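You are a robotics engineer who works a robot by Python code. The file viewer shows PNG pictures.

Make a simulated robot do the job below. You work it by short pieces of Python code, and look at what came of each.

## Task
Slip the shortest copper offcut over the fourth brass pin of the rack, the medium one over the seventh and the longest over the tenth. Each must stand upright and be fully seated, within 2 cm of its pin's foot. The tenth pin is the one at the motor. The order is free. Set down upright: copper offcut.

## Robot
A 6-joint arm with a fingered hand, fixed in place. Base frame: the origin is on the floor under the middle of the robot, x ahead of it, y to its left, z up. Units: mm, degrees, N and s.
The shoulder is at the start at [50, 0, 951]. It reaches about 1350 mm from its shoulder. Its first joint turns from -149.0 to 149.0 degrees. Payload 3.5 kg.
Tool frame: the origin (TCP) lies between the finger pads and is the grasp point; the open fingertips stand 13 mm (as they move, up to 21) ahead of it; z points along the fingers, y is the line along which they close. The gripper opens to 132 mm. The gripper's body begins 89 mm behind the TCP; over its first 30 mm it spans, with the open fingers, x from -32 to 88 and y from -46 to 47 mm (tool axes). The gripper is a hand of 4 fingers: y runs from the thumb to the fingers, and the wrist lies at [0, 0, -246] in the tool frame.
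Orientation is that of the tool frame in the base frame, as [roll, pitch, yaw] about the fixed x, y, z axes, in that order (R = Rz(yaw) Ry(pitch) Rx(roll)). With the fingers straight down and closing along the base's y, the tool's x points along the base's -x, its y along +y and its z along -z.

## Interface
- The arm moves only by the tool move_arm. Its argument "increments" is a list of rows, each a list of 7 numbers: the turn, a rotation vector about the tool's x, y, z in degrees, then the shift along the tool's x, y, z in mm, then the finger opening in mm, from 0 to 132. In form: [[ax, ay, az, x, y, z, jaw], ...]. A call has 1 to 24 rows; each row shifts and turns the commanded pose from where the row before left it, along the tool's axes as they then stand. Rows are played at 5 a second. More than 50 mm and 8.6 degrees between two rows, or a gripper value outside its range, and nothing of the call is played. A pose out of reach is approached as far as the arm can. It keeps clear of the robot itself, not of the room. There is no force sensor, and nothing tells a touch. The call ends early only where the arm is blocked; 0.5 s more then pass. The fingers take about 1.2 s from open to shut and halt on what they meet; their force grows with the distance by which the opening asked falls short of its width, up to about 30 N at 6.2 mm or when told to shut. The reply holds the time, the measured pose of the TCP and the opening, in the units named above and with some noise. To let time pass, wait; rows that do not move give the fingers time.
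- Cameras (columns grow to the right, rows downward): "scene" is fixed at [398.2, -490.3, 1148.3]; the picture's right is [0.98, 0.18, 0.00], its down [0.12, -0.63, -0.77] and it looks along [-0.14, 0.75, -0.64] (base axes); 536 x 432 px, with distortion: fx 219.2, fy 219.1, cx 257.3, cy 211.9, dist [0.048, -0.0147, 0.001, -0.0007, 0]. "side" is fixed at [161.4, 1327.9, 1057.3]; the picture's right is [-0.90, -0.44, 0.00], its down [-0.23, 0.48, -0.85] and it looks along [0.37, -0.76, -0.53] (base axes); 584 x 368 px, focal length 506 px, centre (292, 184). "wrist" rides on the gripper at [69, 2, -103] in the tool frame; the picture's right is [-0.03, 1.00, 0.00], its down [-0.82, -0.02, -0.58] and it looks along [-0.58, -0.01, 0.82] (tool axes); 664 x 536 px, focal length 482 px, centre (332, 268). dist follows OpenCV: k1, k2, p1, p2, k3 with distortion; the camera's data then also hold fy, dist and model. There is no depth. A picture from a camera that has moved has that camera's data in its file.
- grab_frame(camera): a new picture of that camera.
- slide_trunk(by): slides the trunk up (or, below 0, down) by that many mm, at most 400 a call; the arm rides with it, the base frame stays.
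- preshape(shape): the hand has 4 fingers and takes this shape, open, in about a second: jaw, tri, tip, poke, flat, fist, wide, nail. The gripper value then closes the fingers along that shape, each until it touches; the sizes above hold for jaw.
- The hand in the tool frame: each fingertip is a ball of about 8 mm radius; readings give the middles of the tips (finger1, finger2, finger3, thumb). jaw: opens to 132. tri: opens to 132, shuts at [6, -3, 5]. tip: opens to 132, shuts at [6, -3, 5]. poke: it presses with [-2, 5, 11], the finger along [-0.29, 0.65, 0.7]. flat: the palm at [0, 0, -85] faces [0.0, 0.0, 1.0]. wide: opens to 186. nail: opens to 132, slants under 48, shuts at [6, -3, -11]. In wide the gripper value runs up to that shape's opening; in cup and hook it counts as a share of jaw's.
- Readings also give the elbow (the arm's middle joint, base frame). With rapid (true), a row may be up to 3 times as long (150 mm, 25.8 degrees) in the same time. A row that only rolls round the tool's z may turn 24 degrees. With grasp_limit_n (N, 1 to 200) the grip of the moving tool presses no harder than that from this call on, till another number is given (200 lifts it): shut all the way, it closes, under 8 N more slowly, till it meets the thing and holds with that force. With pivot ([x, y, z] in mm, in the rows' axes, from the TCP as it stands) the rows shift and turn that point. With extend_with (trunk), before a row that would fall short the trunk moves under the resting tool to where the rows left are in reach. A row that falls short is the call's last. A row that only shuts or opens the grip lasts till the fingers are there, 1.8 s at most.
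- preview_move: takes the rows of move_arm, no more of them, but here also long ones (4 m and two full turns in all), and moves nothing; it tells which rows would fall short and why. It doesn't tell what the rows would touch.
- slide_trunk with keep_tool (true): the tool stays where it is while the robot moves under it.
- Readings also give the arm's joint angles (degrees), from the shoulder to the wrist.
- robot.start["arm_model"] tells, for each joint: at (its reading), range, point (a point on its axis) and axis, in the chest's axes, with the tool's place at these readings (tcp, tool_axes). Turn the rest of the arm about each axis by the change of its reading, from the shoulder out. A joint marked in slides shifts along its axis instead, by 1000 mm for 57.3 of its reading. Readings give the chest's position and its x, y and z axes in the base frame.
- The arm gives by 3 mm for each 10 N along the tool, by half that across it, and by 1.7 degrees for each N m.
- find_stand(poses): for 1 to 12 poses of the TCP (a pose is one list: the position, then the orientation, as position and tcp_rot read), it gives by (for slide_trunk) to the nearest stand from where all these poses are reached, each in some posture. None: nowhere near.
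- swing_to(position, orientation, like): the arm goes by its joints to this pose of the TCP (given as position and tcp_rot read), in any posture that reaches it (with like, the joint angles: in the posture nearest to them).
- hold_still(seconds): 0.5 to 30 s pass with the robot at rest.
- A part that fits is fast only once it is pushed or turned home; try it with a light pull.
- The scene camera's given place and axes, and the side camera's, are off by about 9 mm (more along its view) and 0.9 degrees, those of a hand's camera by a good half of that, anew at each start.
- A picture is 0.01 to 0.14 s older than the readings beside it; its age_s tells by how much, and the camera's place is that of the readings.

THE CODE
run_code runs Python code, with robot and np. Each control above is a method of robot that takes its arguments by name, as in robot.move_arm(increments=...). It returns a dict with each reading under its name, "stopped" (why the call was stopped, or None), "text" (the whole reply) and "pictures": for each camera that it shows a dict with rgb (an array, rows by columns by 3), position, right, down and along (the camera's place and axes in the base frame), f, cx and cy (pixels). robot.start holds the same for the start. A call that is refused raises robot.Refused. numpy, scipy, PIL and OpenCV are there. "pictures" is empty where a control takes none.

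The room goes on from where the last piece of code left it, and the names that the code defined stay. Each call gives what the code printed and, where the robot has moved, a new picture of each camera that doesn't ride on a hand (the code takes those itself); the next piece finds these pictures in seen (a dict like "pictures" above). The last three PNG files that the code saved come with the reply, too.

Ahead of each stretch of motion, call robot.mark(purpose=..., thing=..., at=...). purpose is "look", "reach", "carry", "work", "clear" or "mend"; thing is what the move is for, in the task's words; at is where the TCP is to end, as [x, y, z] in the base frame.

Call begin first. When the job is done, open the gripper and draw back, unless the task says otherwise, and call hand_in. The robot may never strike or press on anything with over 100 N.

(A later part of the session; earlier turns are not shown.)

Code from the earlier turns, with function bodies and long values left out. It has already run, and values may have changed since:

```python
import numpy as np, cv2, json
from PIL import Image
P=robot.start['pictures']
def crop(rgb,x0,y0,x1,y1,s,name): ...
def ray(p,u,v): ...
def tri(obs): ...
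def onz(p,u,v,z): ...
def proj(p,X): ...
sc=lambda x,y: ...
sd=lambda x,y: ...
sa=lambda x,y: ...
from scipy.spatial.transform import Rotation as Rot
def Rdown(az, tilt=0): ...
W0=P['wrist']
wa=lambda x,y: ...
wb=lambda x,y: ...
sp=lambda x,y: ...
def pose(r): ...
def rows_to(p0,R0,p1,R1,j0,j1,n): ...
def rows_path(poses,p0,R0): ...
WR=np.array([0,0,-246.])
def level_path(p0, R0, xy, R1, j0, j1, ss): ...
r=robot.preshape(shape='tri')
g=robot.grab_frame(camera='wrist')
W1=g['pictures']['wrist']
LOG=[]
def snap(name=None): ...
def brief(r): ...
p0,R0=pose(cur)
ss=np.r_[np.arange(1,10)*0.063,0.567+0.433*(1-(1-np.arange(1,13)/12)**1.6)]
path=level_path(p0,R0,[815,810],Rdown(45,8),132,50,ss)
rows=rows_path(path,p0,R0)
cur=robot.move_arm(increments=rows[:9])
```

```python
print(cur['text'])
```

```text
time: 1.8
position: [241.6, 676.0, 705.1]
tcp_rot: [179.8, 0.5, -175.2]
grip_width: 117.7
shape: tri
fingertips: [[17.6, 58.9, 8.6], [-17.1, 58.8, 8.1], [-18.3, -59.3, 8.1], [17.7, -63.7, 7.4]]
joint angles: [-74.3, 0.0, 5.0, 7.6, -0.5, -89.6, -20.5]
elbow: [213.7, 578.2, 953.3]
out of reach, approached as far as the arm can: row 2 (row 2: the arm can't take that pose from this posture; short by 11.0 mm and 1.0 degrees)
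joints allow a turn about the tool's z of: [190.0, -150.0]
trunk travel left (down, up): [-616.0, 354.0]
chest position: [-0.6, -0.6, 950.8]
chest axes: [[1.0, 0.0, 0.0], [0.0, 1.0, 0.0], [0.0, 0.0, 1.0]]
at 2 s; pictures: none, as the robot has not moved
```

```python
p0,R0=pose(cur)
for n in (4,8,12,14,16,20,24):
    ss=np.arange(1,n+1)/n
    print(n,robot.preview_move(increments=rows_path(level_path(p0,R0,[815,810],Rdown(45,8),118,50,ss),p0,R0))['text'].split('\n')[0][:170])
for step in (10,20,30,40,49):
  for n in (1,2,3,6):
    d=R0.inv().apply([step*.96,-step*.28,0])
    print(step,n,robot.preview_move(increments=[[0,0,0,*map(float,d),118]]*n)['text'].split('\n')[0][:130])
```

```text
4 would fall short: row 1, 2, 3, 4 (row 1: the arm can't take that pose from this posture; short by 74.0 mm and 5.0 degrees; no clear posture reaches the last pose from her
8 would fall short: row 2, 3, 4, 5, 6, 7, 8 (row 2: the arm can't take that pose from this posture; short by 74.0 mm and 6.0 degrees; no clear posture reaches the last pose
12 would fall short: row 2, 9 (row 2: the arm can't take that pose from this posture; short by 25.0 mm and 2.0 degrees; no clear posture reaches the last pose from here; wit
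14 would fall short: row 2, 7 (row 2: the arm can't take that pose from this posture; short by 11.0 mm and 1.0 degrees; no clear posture reaches the last pose from here; wit
16 would fall short: row 2, 8 (row 2: the arm can't take that pose from this posture; short by 13.0 mm and 1.0 degrees; no clear posture reaches the last pose from here; wit
20 would fall short: row 2, 8 (row 2: the arm can't take that pose from this posture; short by 10.0 mm and 1.0 degrees; no clear posture reaches the last pose from here; wit
24 would fall short: row 3 (row 3: the arm can't take that pose from this posture; short by 25.0 mm and 2.0 degrees; no clear posture reaches the last pose from here; with e
10 1 every row is in reach
10 2 every row is in reach
10 3 every row is in reach
10 6 every row is in reach
20 1 every row is in reach
20 2 every row is in reach
20 3 every row is in reach
20 6 would fall short: row 4 (row 4: the arm can't take that pose from this posture; short by 10.0 mm and 0.0 degrees; no clear posture
30 1 every row is in reach
30 2 every row is in reach
30 3 every row is in reach
30 6 would fall short: row 4 (row 4: the arm can't take that pose from this posture; short by 10.0 mm and 0.0 degrees; no clear posture
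40 1 every row is in reach
40 2 every row is in reach
40 3 every row is in reach
40 6 would fall short: row 4 (row 4: the arm can't take that pose from this posture; short by 19.0 mm and 0.0 degrees; no clear posture
49 1 every row is in reach
49 2 would fall short: row 2 (row 2: the arm can't take that pose from this posture; short by 13.0 mm and 0.0 degrees; no clear posture
49 3 would fall short: row 2 (row 2: the arm can't take that pose from this posture; short by 13.0 mm and 0.0 degrees; no clear posture
49 6 would fall short: row 2 (row 2: the arm can't take that pose from this posture; short by 13.0 mm and 0.0 degrees; no clear posture
at 2 s; pictures: scene, side
```

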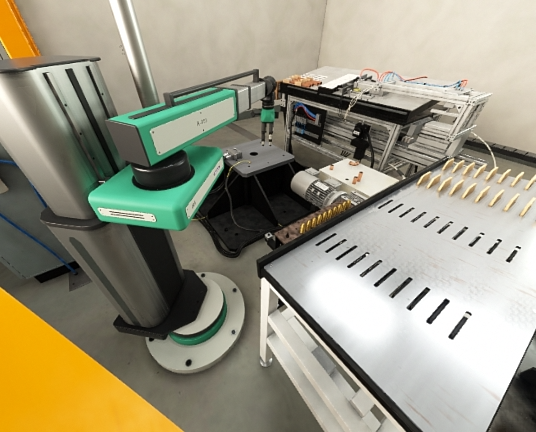

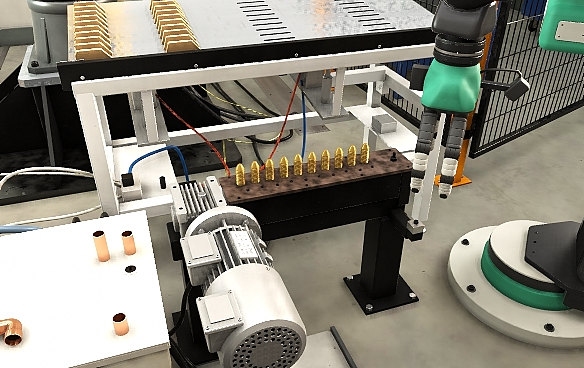

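```python
def prev(rows,**k):
    t=robot.preview_move(increments=rows,**k)['text'].split('\n')[0]
    return t[:t.find('degrees')] if 'degrees' in t else t
for dz in (-4,-2,-1,-0.5,0,0.5,1,2,4):
    n=18;ss=np.arange(1,n+1)/n
    pa=[(p+np.array([0,0,dz*s]),R,j) for (p,R,j),s in zip(level_path(p0,R0,[815,810],Rdown(45,8),118,50,ss),ss)]
    print(dz,prev(rows_path(pa,p0,R0)))
for dz in (-2,-1,-0.5,0.5,1,2):
    n=18;ss=np.arange(1,n+1)/n
    pa=[(p+np.array([0,0,dz]),R,j) for (p,R,j),s in zip(level_path(p0,R0,[815,810],Rdown(45,8),118,50,ss),ss)]
    print('const',dz,prev(rows_path(pa,p0,R0)))
print(robot.preview_move(increments=[[0,0,0,0,0,0,118]])['text'])
```

```text
-4 would fall short: row 3 (row 3: the arm can't take that pose from this posture; short by 22.0 mm and 2.0 
-2 would fall short: row 3 (row 3: the arm can't take that pose from this posture; short by 33.0 mm and 2.0 
-1 would fall short: row 3 (row 3: the arm can't take that pose from this posture; short by 33.0 mm and 2.0 
-0.5 would fall short: row 2, 9 (row 2: the arm can't take that pose from this posture; short by 11.0 mm and 1.0 
0 would fall short: row 2, 8 (row 2: the arm can't take that pose from this posture; short by 11.0 mm and 1.0 
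0.5 would fall short: row 2, 7 (row 2: the arm can't take that pose from this posture; short by 11.0 mm and 1.0 
1 would fall short: row 2, 7 (row 2: the arm can't take that pose from this posture; short by 11.0 mm and 1.0 
2 would fall short: row 2, 6 (row 2: the arm can't take that pose from this posture; short by 11.0 mm and 1.0 
4 would fall short: row 2, 6, 18 (row 2: the arm can't take that pose from this posture; short by 11.0 mm and 1.0 
const -2 would fall short: row 5, 17 (row 5: the arm can't take that pose from this posture; short by 11.0 mm and 1.0 
const -1 would fall short: row 4 (row 4: the arm can't take that pose from this posture; short by 33.0 mm and 2.0 
const -0.5 would fall short: row 3, 18 (row 3: the arm can't take that pose from this posture; short by 22.0 mm and 2.0 
const 0.5 would fall short: row 2, 11 (row 2: the arm can't take that pose from this posture; short by 22.0 mm and 2.0 
const 1 would fall short: row 2 (row 2: the arm can't take that pose from this posture; short by 33.0 mm and 2.0 
const 2 would fall short: row 1, 5 (row 1: the arm can't take that pose from this posture; short by 11.0 mm and 1.0 
every row is in reach
fingertips at the last pose, as now bent (base frame): [[219.0, 731.0, 699.0], [255.0, 734.0, 700.0], [265.0, 617.0, 699.0], [229.0, 609.0, 700.0]]
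at 2 s; pictures: scene, side
```

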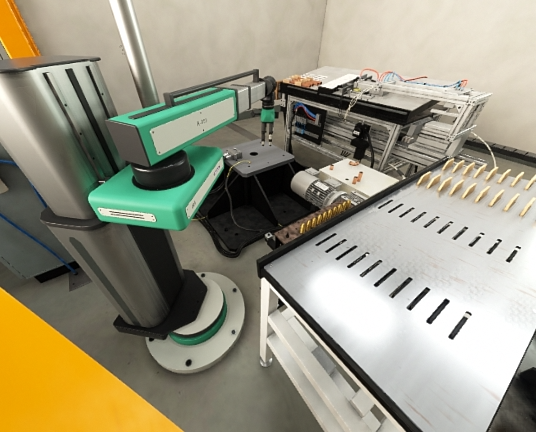

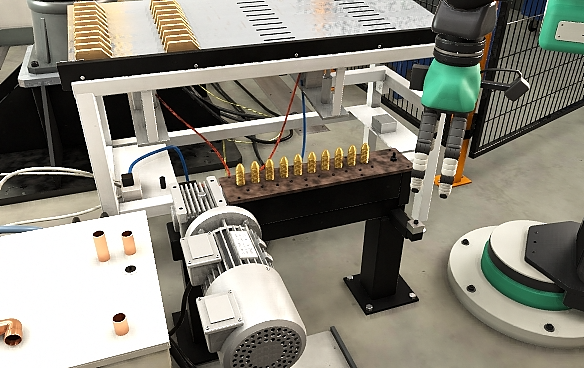

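```python
import re,ast
def ptips(rows):
    t=robot.preview_move(increments=rows)['text'];return np.array(ast.literal_eval(t[t.rfind(': [[')+2:].split('\n')[0]))
def cmd_frame(j):
    a=ptips([[0,0,0,0,0,0,j]]);L=3000
    X=(ptips([[0,0,0,L,0,0,j]])-a).mean(0)/L;Y=(ptips([[0,0,0,0,L,0,j]])-a).mean(0)/L
    M=np.c_[X,Y,np.cross(X,Y)];return a,Rot.from_matrix(M)
a,Rc=cmd_frame(118)
print(np.round(Rc.as_euler('xyz',degrees=True),3).tolist(),cur['tcp_rot'])
print(a.mean(0)-Rc.apply(np.mean(cur['fingertips'],0)),cur['position'])
print(ptips([[0,0,0,0,0,0,50]]))
```

```text
Traceback (most recent call last):
  File "code13", line 9, in <module>
    a,Rc=cmd_frame(118)
         ~~~~~~~~~^^^^^
  File "code13", line 7, in cmd_frame
    X=(ptips([[0,0,0,L,0,0,j]])-a).mean(0)/L;Y=(ptips([[0,0,0,0,L,0,j]])-a).mean(0)/L
       ~~~~~^^^^^^^^^^^^^^^^^^^
  File "code13", line 4, in ptips
    t=robot.preview_move(increments=rows)['text'];return np.array(ast.literal_eval(t[t.rfind(': [[')+2:].split('\n')[0]))
      ~~~~~~~~~~~~~~~~~~^^^^^^^^^^^^^^^^^
Refused: 3000 is not a number from -1500 to 1500
at 2 s; pictures: scene, side
```

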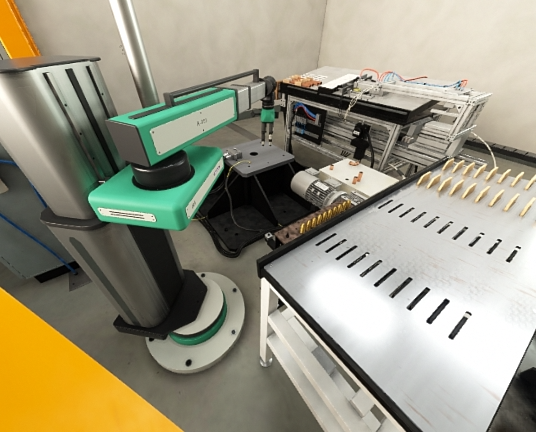

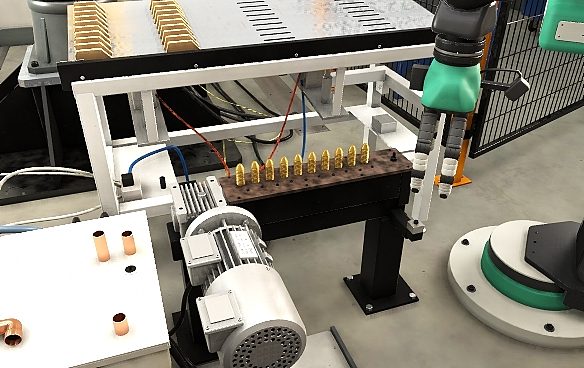

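```python
def cmd_frame(j):
    a=ptips([[0,0,0,0,0,0,j]]);L=1500
    X=(ptips([[0,0,0,L,0,0,j]])-a).mean(0)/L;Y=(ptips([[0,0,0,0,L,0,j]])-a).mean(0)/L
    M=np.c_[X,Y,np.cross(X,Y)];return a,Rot.from_matrix(M)
a,Rc=cmd_frame(118)
print(np.round(Rc.as_euler('xyz',degrees=True),3).tolist(),cur['tcp_rot'])
print(a.mean(0)-Rc.apply(np.mean(cur['fingertips'],0)),cur['position'])
print(a,ptips([[0,0,0,0,0,0,50]]))
for dz in (-3,-2,-1,0,1,2,3):
    n=18;ss=np.arange(1,n+1)/n
    pa=[(p+np.array([0,0,dz]),R,j) for (p,R,j),s in zip(level_path(p0,Rc,[815,810],Rdown(45,8),118,50,ss),ss)]
    print('const',dz,prev(rows_path(pa,p0,Rc)))
```

```text
[179.656, 0.859, -175.035] [179.8, 0.5, -175.2]
[241.7 674.  707.6] [241.6, 676.0, 705.1]
[[219. 731. 699.]
 [255. 734. 700.]
 [265. 617. 699.]
 [229. 609. 700.]] [[219. 731. 699.]
 [255. 734. 700.]
 [265. 617. 699.]
 [229. 609. 700.]]
const -3 every row is in reach
const -2 every row is in reach
const -1 would fall short: row 6 (row 6: the arm can't take that pose from this posture; short by 33.0 mm and 2.0 
const 0 would fall short: row 3 (row 3: the arm can't take that pose from this posture; short by 22.0 mm and 2.0 
const 1 would fall short: row 2 (row 2: the arm can't take that pose from this posture; short by 33.0 mm and 2.0 
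const 2 would fall short: row 1 (row 1: the arm can't take that pose from this posture; short by 11.0 mm and 1.0 
const 3 would fall short: row 1 (row 1: the arm can't take that pose from this posture; short by 22.0 mm and 2.0
at 2 s; pictures: scene, side
```

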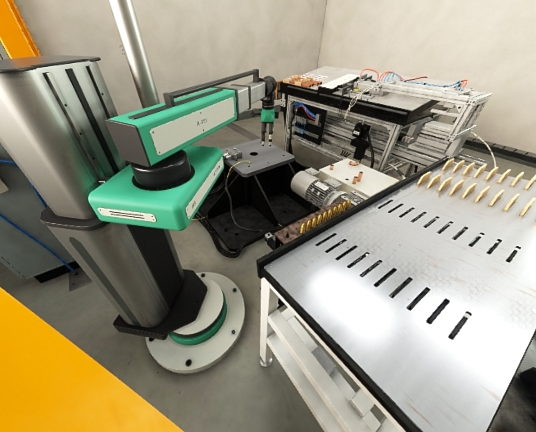

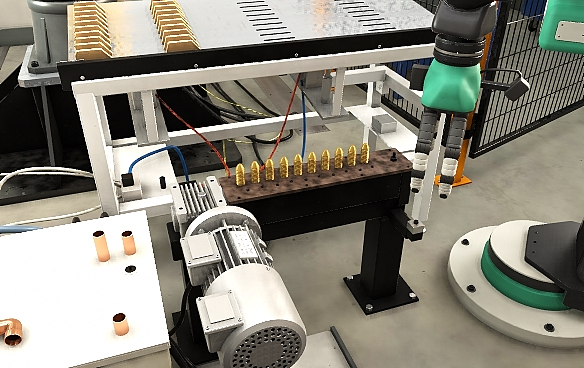

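```python
def eul(R): return [float(v) for v in R.as_euler('xyz',degrees=True)]
def zfor(R): return cur['chest position'][2]-R.apply(WR)[2]-0.2
R1=Rdown(45,8)
robot.mark(purpose='reach',thing='longest copper offcut',at=[820,815,462])
cur=robot.swing_to(position=[820,812,float(zfor(R1))],orientation=eul(R1),like=[-46,0,17.5,17.5,0,-82,0]);print(cur['text']);snap('w1.png')
```

```text
time: 4.2
position: [821.3, 812.4, 706.6]
tcp_rot: [180.0, 8.2, -134.8]
grip_width: 120.4
shape: tri
fingertips: [[18.0, 68.8, 4.7], [-17.9, 69.0, 5.5], [-18.9, -69.9, 4.4], [17.6, -69.4, 5.2]]
joint angles: [-46.6, 0.0, 16.4, 18.2, -0.2, -81.9, -88.5]
elbow: [724.7, 713.6, 950.8]
trunk travel left (down, up): [-616.0, 354.0]
chest position: [-0.6, -0.6, 950.5]
chest axes: [[1.0, -0.0001, 0.0], [0.0001, 1.0, 0.0], [0.0, 0.0, 1.0]]
at 4 s; pictures: scene, side, w1.png
```

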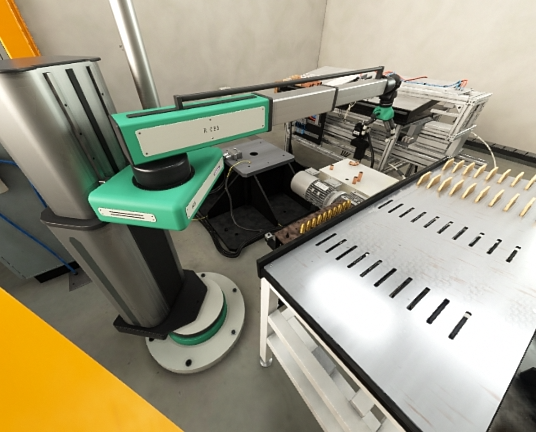

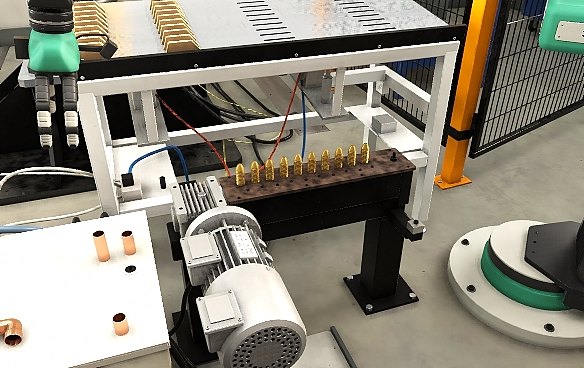

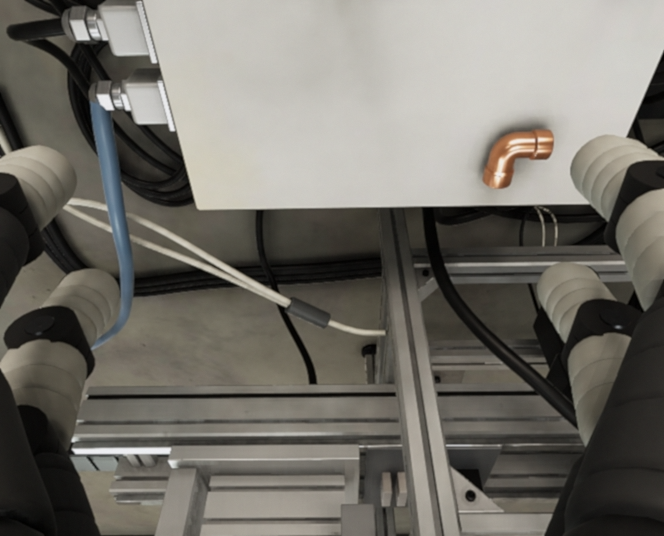

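```python
cur=robot.slide_trunk(by=-160);brief(cur);snap('w1.png')
```

```text
{'time': 6.3, 'position': [819.8, 812.1, 547.1], 'tcp_rot': [180.0, 8.1, -135.0], 'grip_width': 120.4, 'fingertips': [[18.0, 68.8, 4.7], [-17.9, 69.0, 5.5], [-18.9, -69.9, 4.4], [17.6, -69.4, 5.2]], 'joint angles': [-46.6, 0.0, 16.5, 18.2, -0.2, -81.9, -88.4], 'chest position': [-0.7, -0.2, 790.1], 'stopped': None}
at 6 s; pictures: scene, side, w1.png
```

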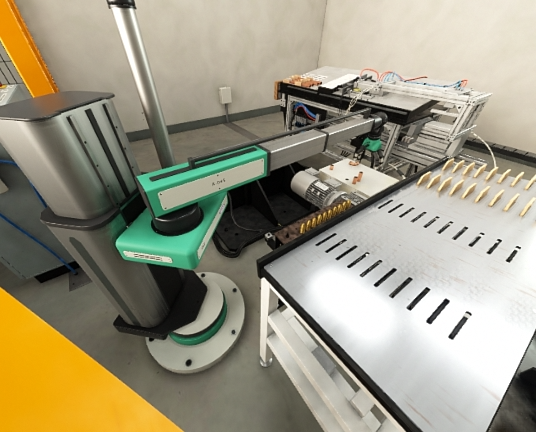

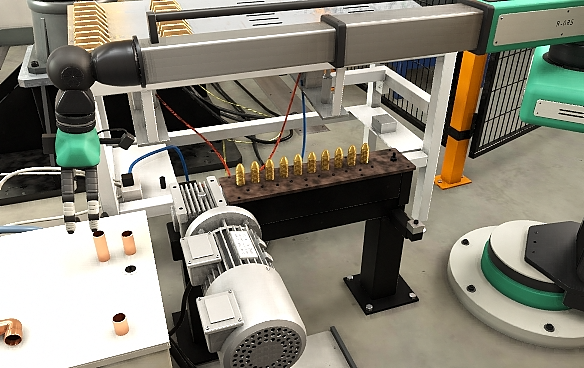

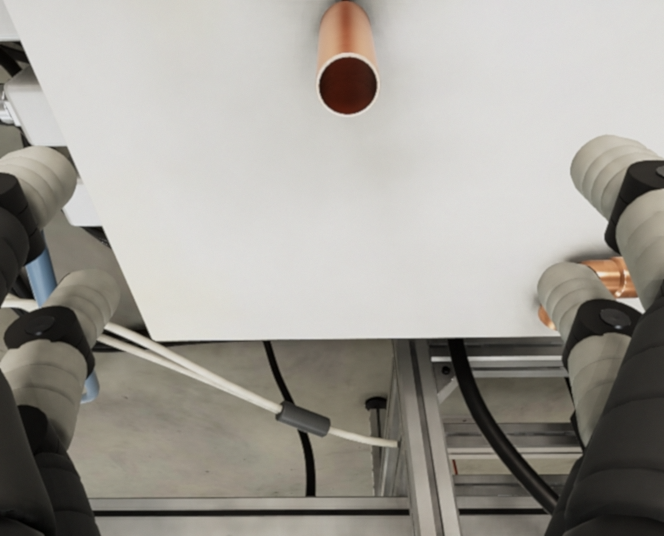

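```python
def camtool(r,g):
    p,R=pose(r);return R.inv().apply(g['position']-p),R.inv().as_matrix()@np.c_[g['right'],g['down'],g['along']]
for r,g in LOG:
    t,M=camtool(r,g);print(t.round(2).tolist(),M.T.round(4).tolist())
def sphere_outline(g,C,rad,n=60):
    o=np.array(g['position']);d=C-o;L=np.linalg.norm(d);d/=L
    u=np.cross(d,[0.3,0.5,0.8]);u/=np.linalg.norm(u);v=np.cross(d,u);a=np.linspace(0,2*np.pi,n)
    return proj(g,C-d*rad**2/L+rad*np.sqrt(1-rad**2/L**2)*(np.outer(np.cos(a),u)+np.outer(np.sin(a),v)))
def show(g,curves,box,s,name,pts=()):
    x0,y0,x1,y1=box
    im=cv2.resize(g['rgb'][y0:y1,x0:x1],None,fx=s,fy=s,interpolation=cv2.INTER_CUBIC).copy()
    for c in curves: cv2.polylines(im,[np.round(((c-[x0,y0])+.5)*s*8-4).astype(np.int32)],False,(0,255,0),1,cv2.LINE_AA,3)
    for q in pts: cv2.drawMarker(im,tuple(int(round(v)) for v in ((np.array(q)-[x0,y0])+.5)*s-.5),(0,255,255),cv2.MARKER_CROSS,12,1)
    if name: Image.fromarray(im).save(name)
    return im
r,g=LOG[-1];p,R=pose(r)
show(g,[sphere_outline(g,p+R.apply(t),8) for t in r['fingertips']],(0,0,664,400),2,'a.png')
show(LOG[2][1],[],(260,330,580,536),4,'b.png')
show(LOG[3][1],[],(0,0,664,400),2,'c.png')
```

```text
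[68.6, 1.14, -102.3] [[-0.0255, 0.9997, -0.0023], [-0.8164, -0.0221, -0.5771], [-0.5769, -0.0128, 0.8167]]
[68.6, 1.24, -102.3] [[-0.0254, 0.9997, -0.0023], [-0.8164, -0.0221, -0.5771], [-0.577, -0.0128, 0.8166]]
[68.57, -1.23, -103.81] [[-0.0242, 0.9997, 0.0009], [-0.8144, -0.0192, -0.58], [-0.5798, -0.0147, 0.8146]]
[69.48, -0.27, -103.87] [[-0.0282, 0.9996, -0.0006], [-0.8162, -0.0233, -0.5772], [-0.577, -0.0157, 0.8165]]
[68.83, -0.85, -103.53] [[-0.0244, 0.9997, 0.0001], [-0.8159, -0.0198, -0.5777], [-0.5776, -0.0142, 0.8162]]
at 6 s; pictures: a.png, b.png, c.png
```

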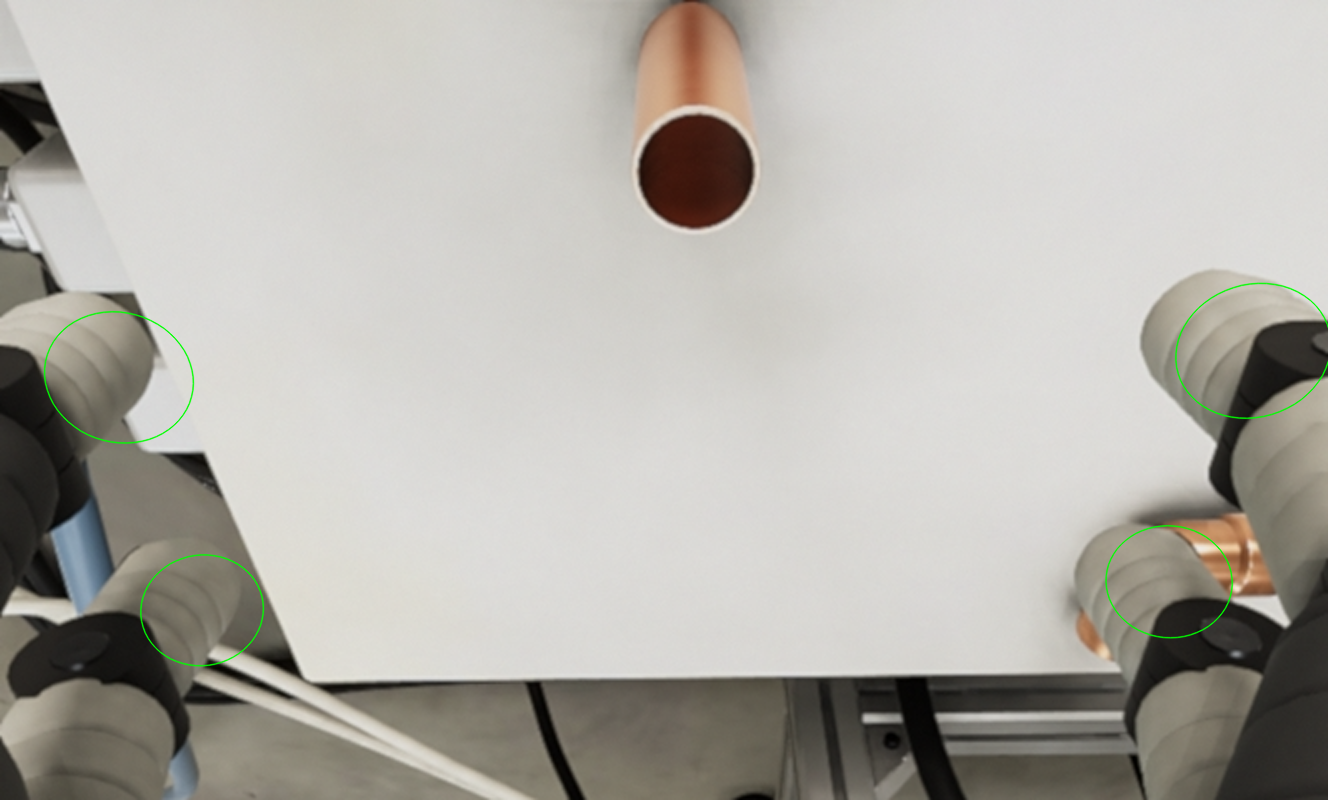

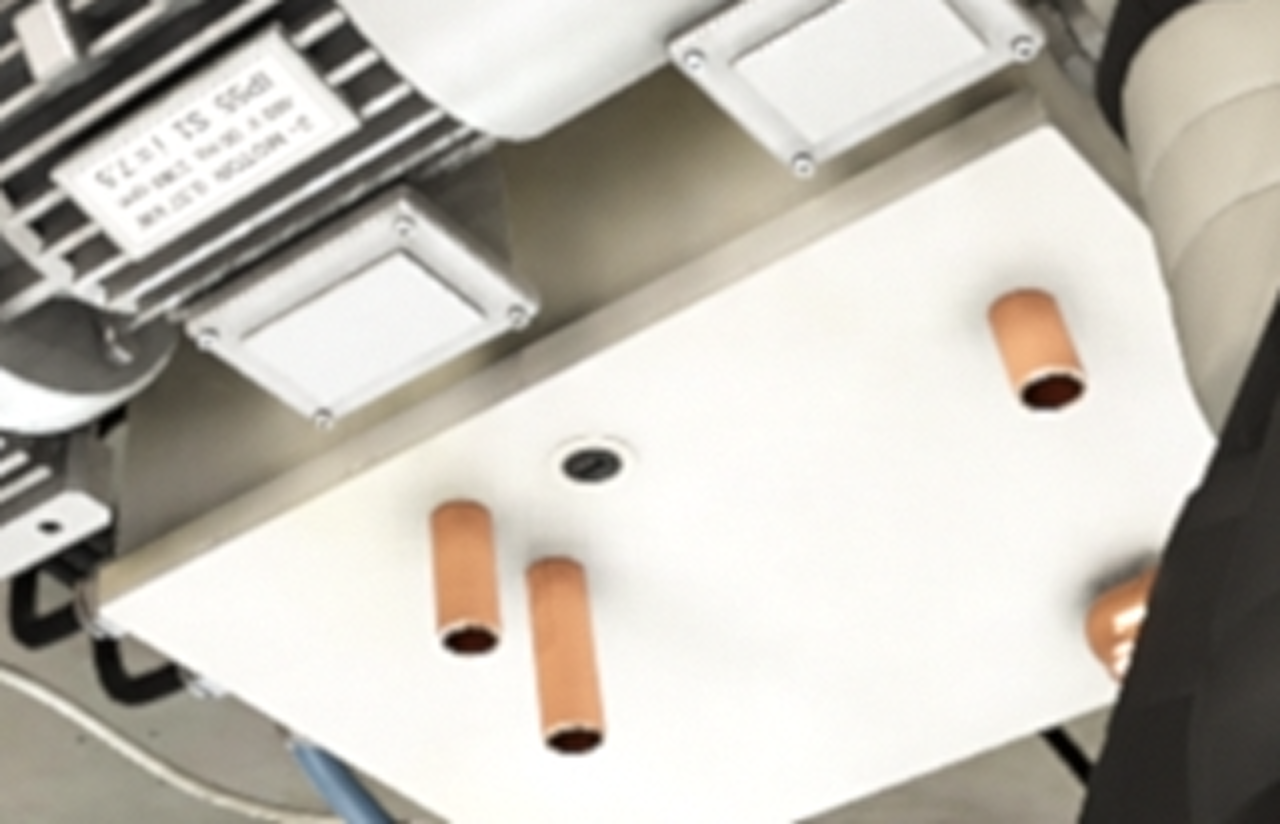

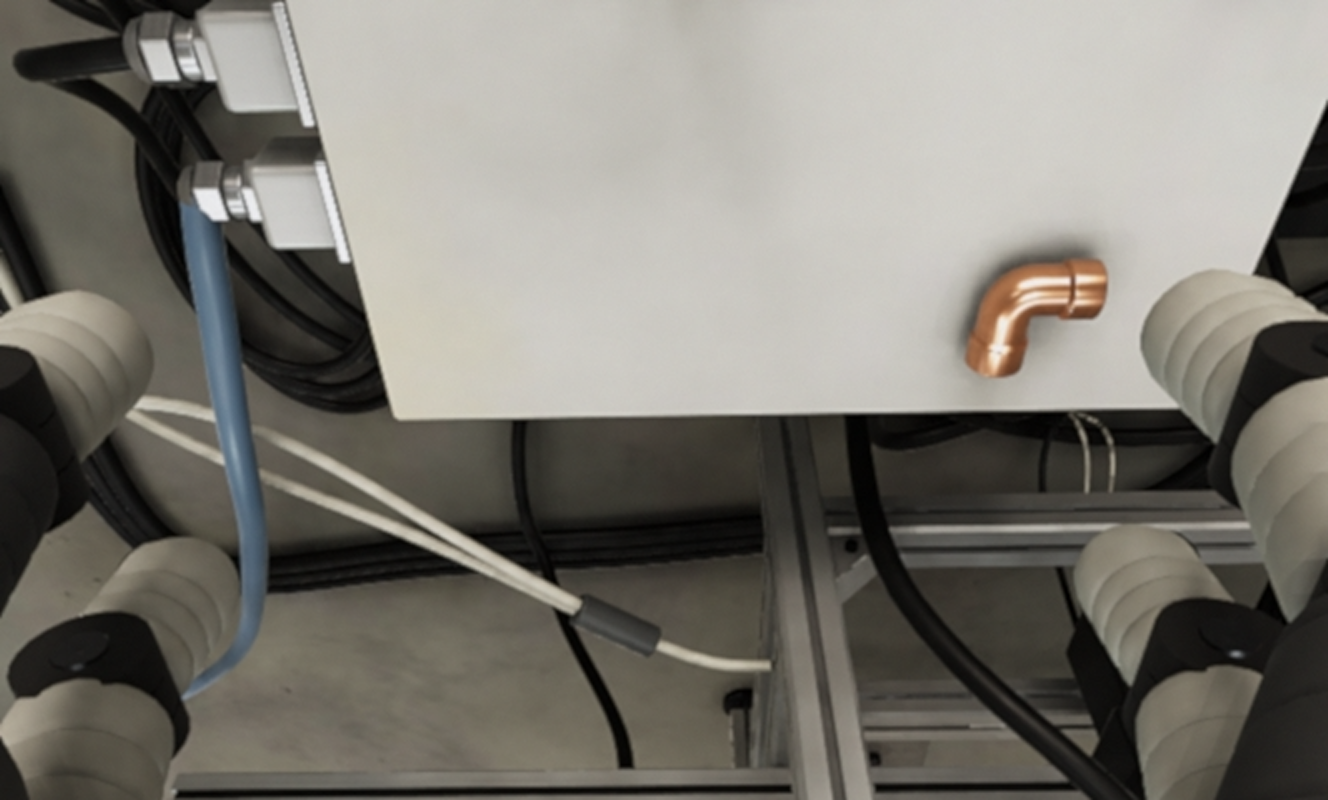

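```python
from scipy.optimize import least_squares
from scipy.ndimage import map_coordinates, gaussian_filter
def radial_edges(rgb,c,r0,r1,angs,sign,chan=None,sig=0.7):
    im=rgb.astype(float);im=im.mean(2) if chan is None else im@np.array(chan)
    im=gaussian_filter(im,sig);rs=np.arange(r0,r1,0.1);out=[]
    for a in np.radians(angs):
        v=map_coordinates(im,[c[1]+rs*np.sin(a),c[0]+rs*np.cos(a)],order=3,mode='nearest');d=np.gradient(v)*sign
        i=np.argmax(d);out.append([c[0]+rs[i]*np.cos(a),c[1]+rs[i]*np.sin(a),d[i]])
    return np.array(out)
def circ(C,rad,n=72):
    a=np.linspace(0,2*np.pi,n);return C+rad*np.c_[np.cos(a),np.sin(a),0*a]
def fit_circle_z(g,pts,z):
    Q=np.array([onz(g,u,v,z)[:2] for u,v in pts[:,:2]])
    s=least_squares(lambda x:np.linalg.norm(Q-x[:2],axis=1)-x[2],[*Q.mean(0),10],loss='soft_l1',f_scale=0.1)
    return s.x,np.std(s.fun)
r,g=LOG[4]
E4=radial_edges(g['rgb'],(347.5,85),24,34,np.arange(0,360,6),1)
for z in (465,470,475): 
    x,e=fit_circle_z(g,E4,z);print(z,x.round(2).tolist(),round(e,2))
e=cv2.fitEllipse(E4[:,:2].astype(np.float32));print(e)
print(tri([(g,*e[0]),(LOG[2][1],260+574/4-.5,330+739/4-.5)]))
print(tri([(g,*e[0]),sd(592,203)]))
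print('corner',tri([(g,151.5,340.5),(LOG[3][1],197,209.3)]))
x,_=fit_circle_z(g,E4,471)
show(g,[proj(g,circ(np.array([*x[:2],471]),x[2])),proj(g,circ(np.array([*x[:2],471]),x[2]+1)),proj(g,circ(np.array([*x[:2],411]),x[2]+1))],(290,0,410,130),8,'a.png')
```

```text
465 [810.65, 808.16, 10.65] 0.03
470 [809.26, 806.58, 10.34] 0.03
475 [807.86, 805.0, 10.04] 0.03
((347.5843505859375, 85.19316101074219), (56.80022430419922, 58.182273864746094), 58.4085578918457)
(array([805.4, 802. , 482.7]), [0.3, 0.3])
(array([811.2, 807.1, 478.5]), [5.4, 5.4])
corner (array([1055. ,  852.1,  420. ]), [0.7, 0.7])
at 6 s; pictures: a.png
```

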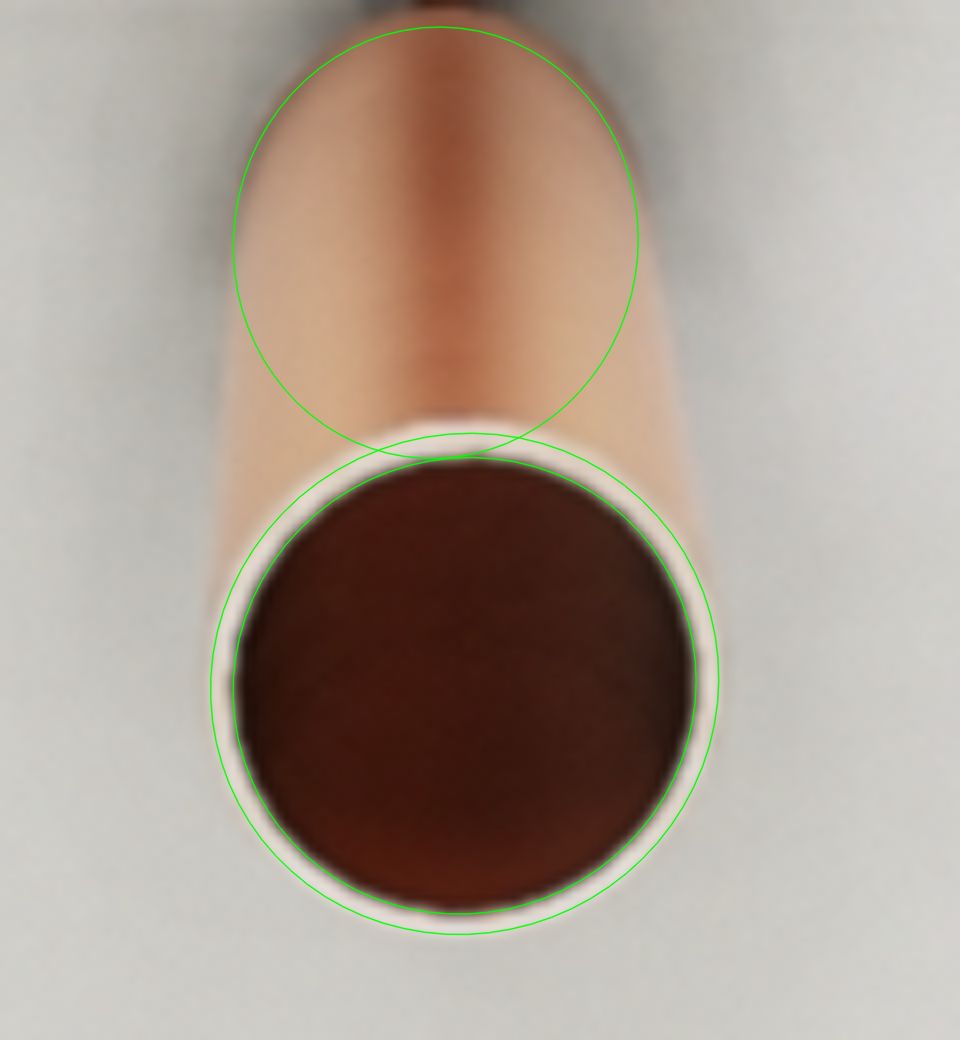

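```python
p,R=pose(cur)
d=R.inv().apply([-1,2,0])
cur=robot.move_arm(increments=[[0,0,0,*map(float,d/3),j] for j in (95,70,44)]+[[0,0,0,0,0,0,44]]*2);print(cur['text']);g=snap('w1.png')
```

```text
time: 9.5
position: [819.6, 813.9, 547.6]
tcp_rot: [180.0, 8.1, -135.0]
grip_width: 44.4
shape: tri
fingertips: [[18.5, 29.6, 5.1], [-17.9, 29.6, 5.0], [-18.2, -29.9, 5.0], [18.6, -28.4, 5.1]]
joint angles: [-46.7, 0.0, 16.5, 18.2, -0.3, -81.9, -88.3]
elbow: [727.2, 716.7, 792.9]
joints allow a turn about the tool's z of: [260.0, -80.0]
trunk travel left (down, up): [-456.0, 514.0]
chest position: [-0.2, 0.2, 790.7]
chest axes: [[1.0, 0.0, 0.0], [0.0, 1.0, 0.0], [0.0, 0.0, 1.0]]
at 10 s; pictures: scene, side, w1.png
```

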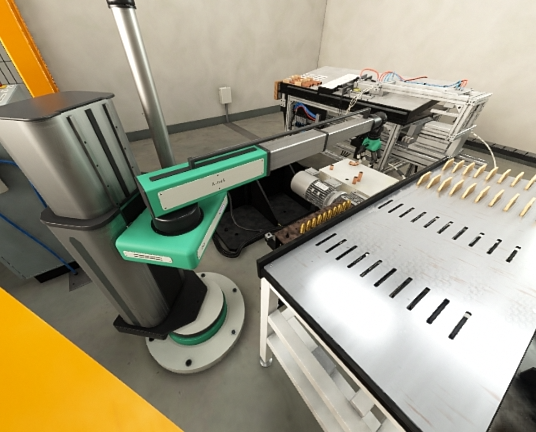

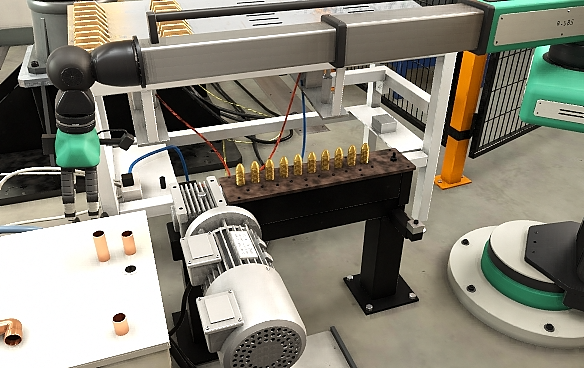

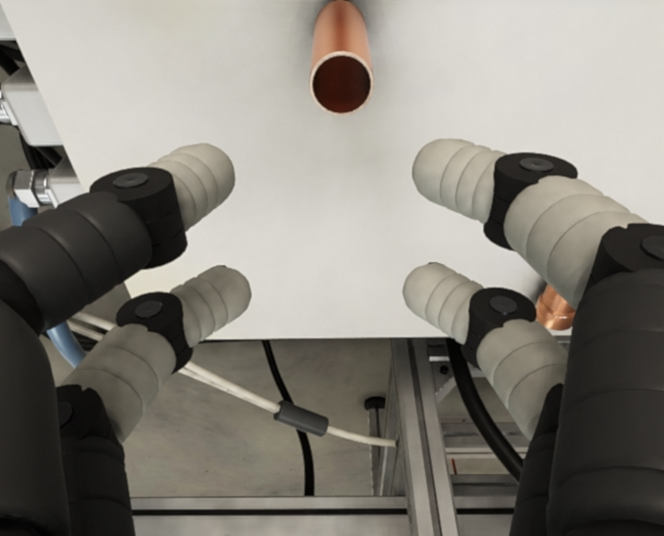

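```python
r,g=LOG[5];print(camtool(r,g)[0])
T={}
for nm,c,angs,rr in (('f1',(446,171),np.arange(130,275,5),(22,44)),('th',(203,176),np.arange(-85,50,5),(22,44)),('f2',(431,290),np.arange(140,280,5),(18,38)),('f3',(223,293),np.arange(-100,40,5),(18,38))):
    T[nm]=radial_edges(g['rgb'],c,*rr,angs,1,chan=[0,0,1])
p,R=pose(r)
show(g,[sphere_outline(g,p+R.apply(t),8) for t in r['fingertips']],(130,110,530,350),3,'a.png',pts=np.vstack(list(T.values()))[::2,:2])
def cone(g,pts):
    ds=np.array([ray(g,u,v)[1] for u,v in pts[:,:2]])
    n=np.linalg.lstsq(ds,np.ones(len(ds)),rcond=None)[0];c=1/np.linalg.norm(n);n*=c
    return n,np.sqrt(1-c*c),np.std(np.arccos(ds@n))*g['f']
for k,v in T.items():
    n,s,e=cone(g,v);print(k,R.inv().apply(g['position']+n*8/s-p),round(s,4),round(e,2))
E5=radial_edges(g['rgb'],(342,83),24,34,np.arange(0,360,6),1)
for z in (470,475,480): print(z,fit_circle_z(g,E5,z)[0].round(2).tolist())
```

```text
[  69.7    0.4 -103.6]
f1 [18.7 27.4 10.4] 0.0626 0.22
th [ 19.9 -33.3   8.2] 0.0631 0.15
f2 [-13.4  25.9   1.9] 0.0585 0.45
f3 [-12.3 -32.3   1.1] 0.0584 0.47
470 [808.8, 806.67, 10.35]
475 [807.37, 805.16, 10.05]
480 [805.95, 803.65, 9.74]
at 10 s; pictures: a.png
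```

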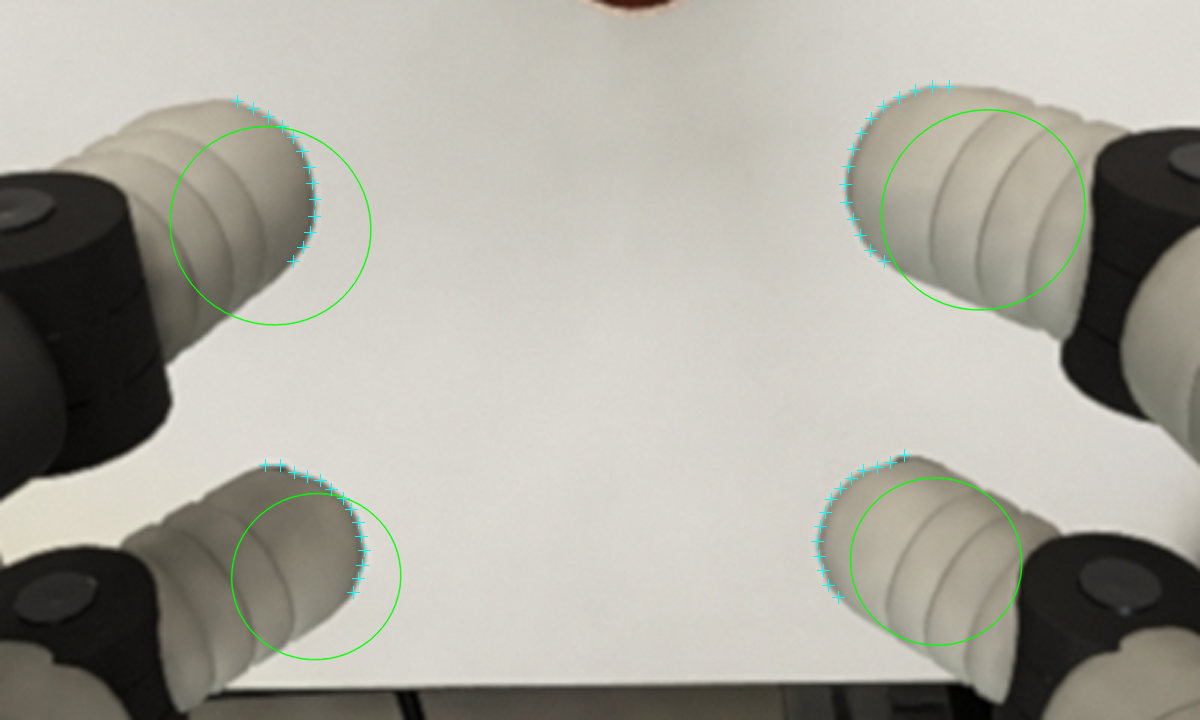

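```python
def shift(dxy,j,n=2,**k):
    p,R=pose(cur);d=R.inv().apply([dxy[0],dxy[1],0])
    return robot.move_arm(increments=[[0,0,0,*map(float,d/n),j]]*n,**k)
# pinch midpoint in the camera's own axes
n1,_,_=cone(g,T['f1']);n2,_,_=cone(g,T['th'])
L=58.0/np.linalg.norm(n1-n2);Pm=g['position']+L*(n1+n2)/2
def C(g): return np.c_[g['right'],g['down'],g['along']]
PINCH=C(g).T@(Pm-g['position']);print(PINCH,Pm,R.inv().apply(Pm-p))
def pinch(g): return g['position']+C(g)@PINCH
tube=np.array([807.3,805.0]);d=tube-Pm[:2];print(d)
cur=shift(d,44);brief(cur)
cur=robot.slide_trunk(by=-70);brief(cur);g=snap('w1.png');print(pinch(g))
```

```text
[ -2.1 -22.8 115.8] [807.  797.1 540.4] [21.6 -2.9  4.2]
[0.3 7.9]
{'time': 10.4, 'position': [819.8, 821.5, 545.9], 'tcp_rot': [180.0, 8.1, -135.0], 'grip_width': 44.4, 'fingertips': [[18.5, 29.6, 5.1], [-17.9, 29.6, 5.0], [-18.2, -29.9, 5.0], [18.6, -28.4, 5.1]], 'joint angles': [-47.0, 0.0, 16.8, 18.2, -0.3, -81.9, -88.0], 'chest position': [-0.2, 0.2, 790.7], 'stopped': None}
{'time': 11.7, 'position': [818.7, 822.1, 477.5], 'tcp_rot': [-179.6, 7.8, -134.8], 'grip_width': 45.3, 'fingertips': [[18.5, 29.6, 5.1], [-17.9, 29.6, 5.0], [-18.2, -29.9, 5.0], [17.6, -32.0, 6.6]], 'joint angles': [-47.1, 0.0, 16.9, 18.2, -0.7, -82.1, -88.0], 'chest position': [0.8, -0.3, 720.9], 'stopped': None}
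[805.9 804.3 470. ]
at 12 s; pictures: scene, side, w1.png
```

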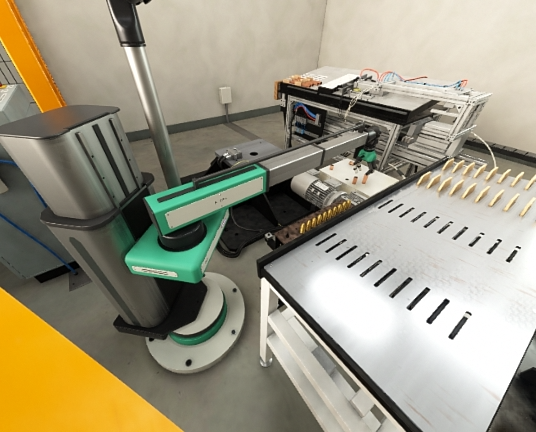

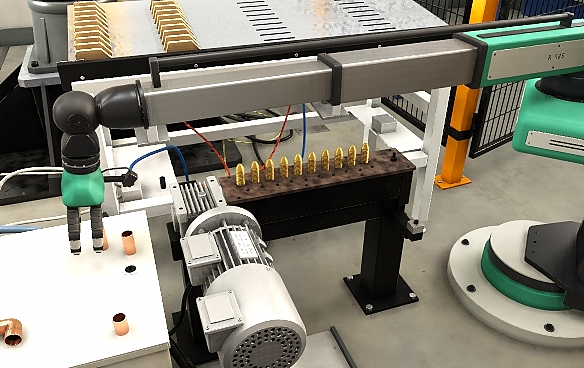

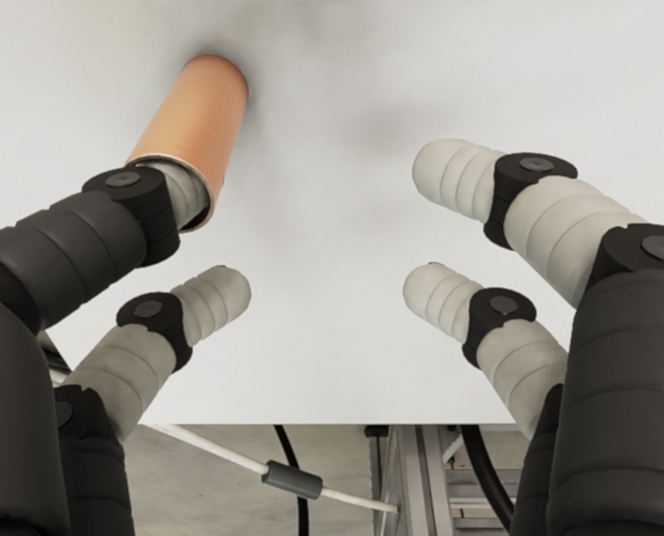

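```python
print(cur['text'])
g=LOG[-1][1]
print('corner pred',proj(g,[1055,852.1,420]))
print('foot front',onz(g,215,54,416), 'foot centre',onz(g,213,87,416))
show(g,[proj(g,circ(np.array([807.3,805,475.6]),11)),proj(g,circ(np.array([807.3,805,415.6]),11))],(0,0,664,536),2,'a.png')
A=P['side']['rgb'][190:300,50:170];B=seen['side']['rgb'][190:300,50:170]
Image.fromarray(np.hstack([A,B])).resize((240*6,110*6),Image.BICUBIC).save('b.png')
A=P['scene']['rgb'][140:200,330:400];B=seen['scene']['rgb'][140:200,330:400]
Image.fromarray(np.hstack([A,B])).resize((140*10,600),Image.BICUBIC).save('c.png')
```

```text
time: 11.7
position: [818.7, 822.1, 477.5]
tcp_rot: [-179.6, 7.8, -134.8]
grip_width: 45.3
shape: tri
fingertips: [[18.5, 29.6, 5.1], [-17.9, 29.6, 5.0], [-18.2, -29.9, 5.0], [17.6, -32.0, 6.6]]
joint angles: [-47.1, 0.0, 16.9, 18.2, -0.7, -82.1, -88.0]
elbow: [727.4, 728.1, 721.8]
trunk travel left (down, up): [-386.0, 584.0]
chest position: [0.8, -0.3, 720.9]
chest axes: [[1.0, 0.0, 0.0002], [0.0, 1.0, 0.0002], [-0.0002, -0.0002, 1.0]]
corner pred [107.8 426.4]
foot front [823.3 773.3 416. ] foot centre [832.4 778.8 416. ]
at 12 s; pictures: a.png, b.png, c.png
```

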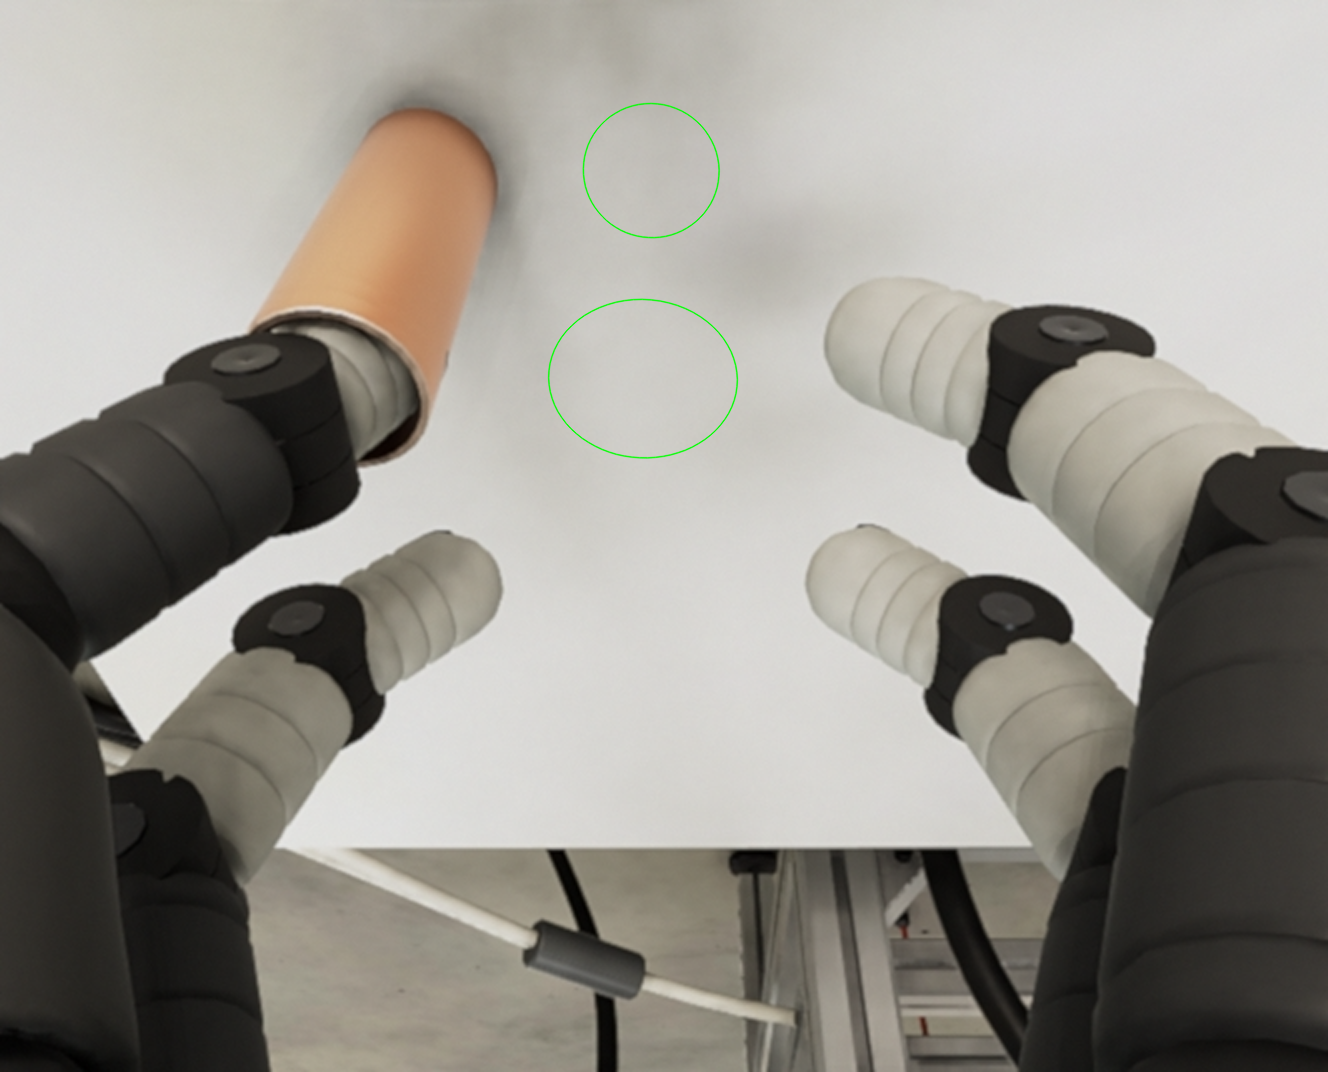

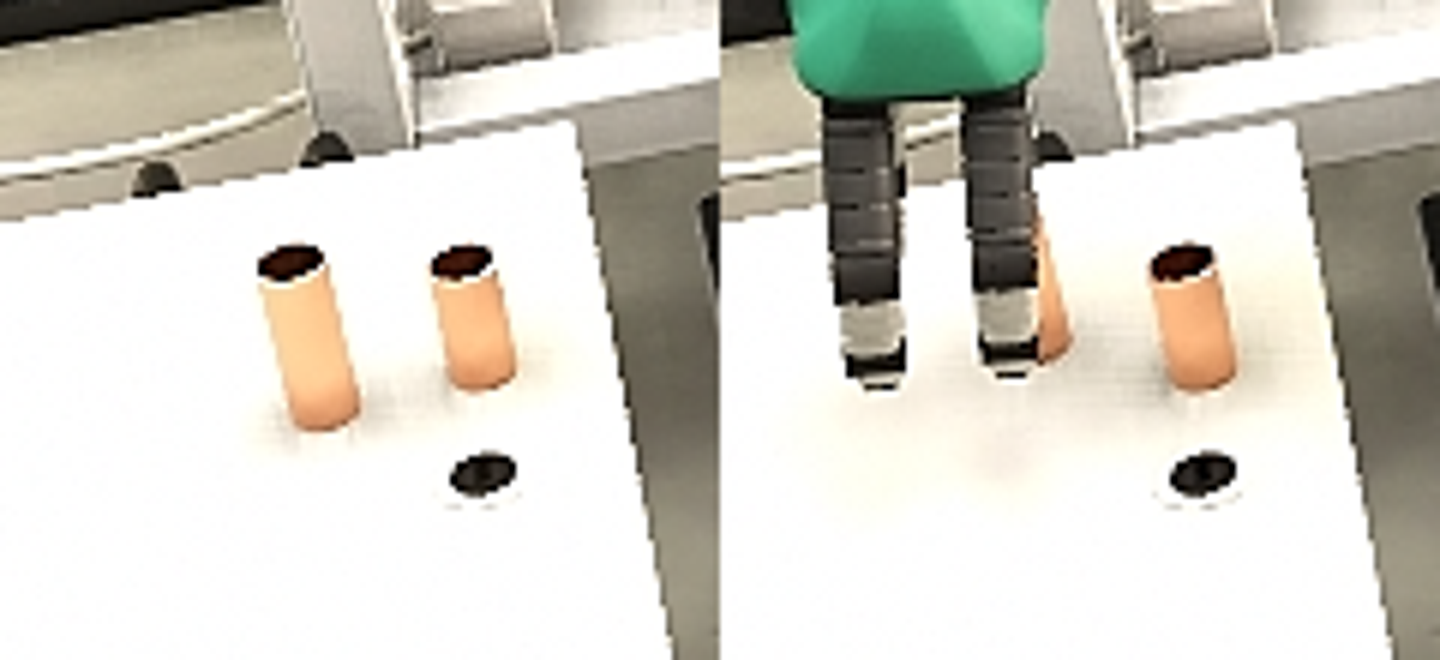

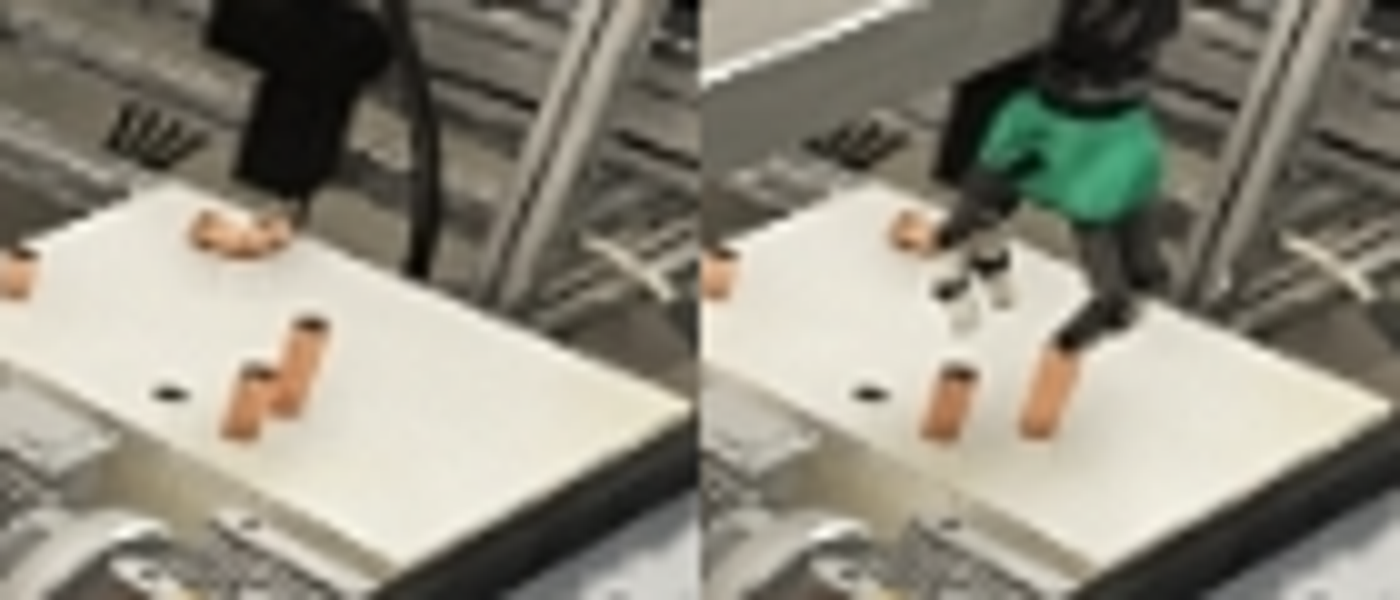

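```python
robot.mark(purpose='mend',thing='longest copper offcut',at=[819,822,503])
cur=robot.slide_trunk(by=6);brief(cur);g=snap()
show(g,[],(60,20,330,290),4,'a.png')
```

```text
{'time': 12.6, 'position': [819.9, 822.5, 482.5], 'tcp_rot': [180.0, 8.1, -134.9], 'grip_width': 42.8, 'fingertips': [[18.5, 29.6, 5.1], [-17.9, 29.6, 5.0], [-18.2, -29.9, 5.0], [18.4, -27.9, 5.2]], 'joint angles': [-47.0, 0.0, 16.8, 18.2, -0.3, -81.9, -88.0], 'chest position': [0.1, 0.8, 727.6], 'stopped': None}
at 13 s; pictures: scene, side, a.png
```

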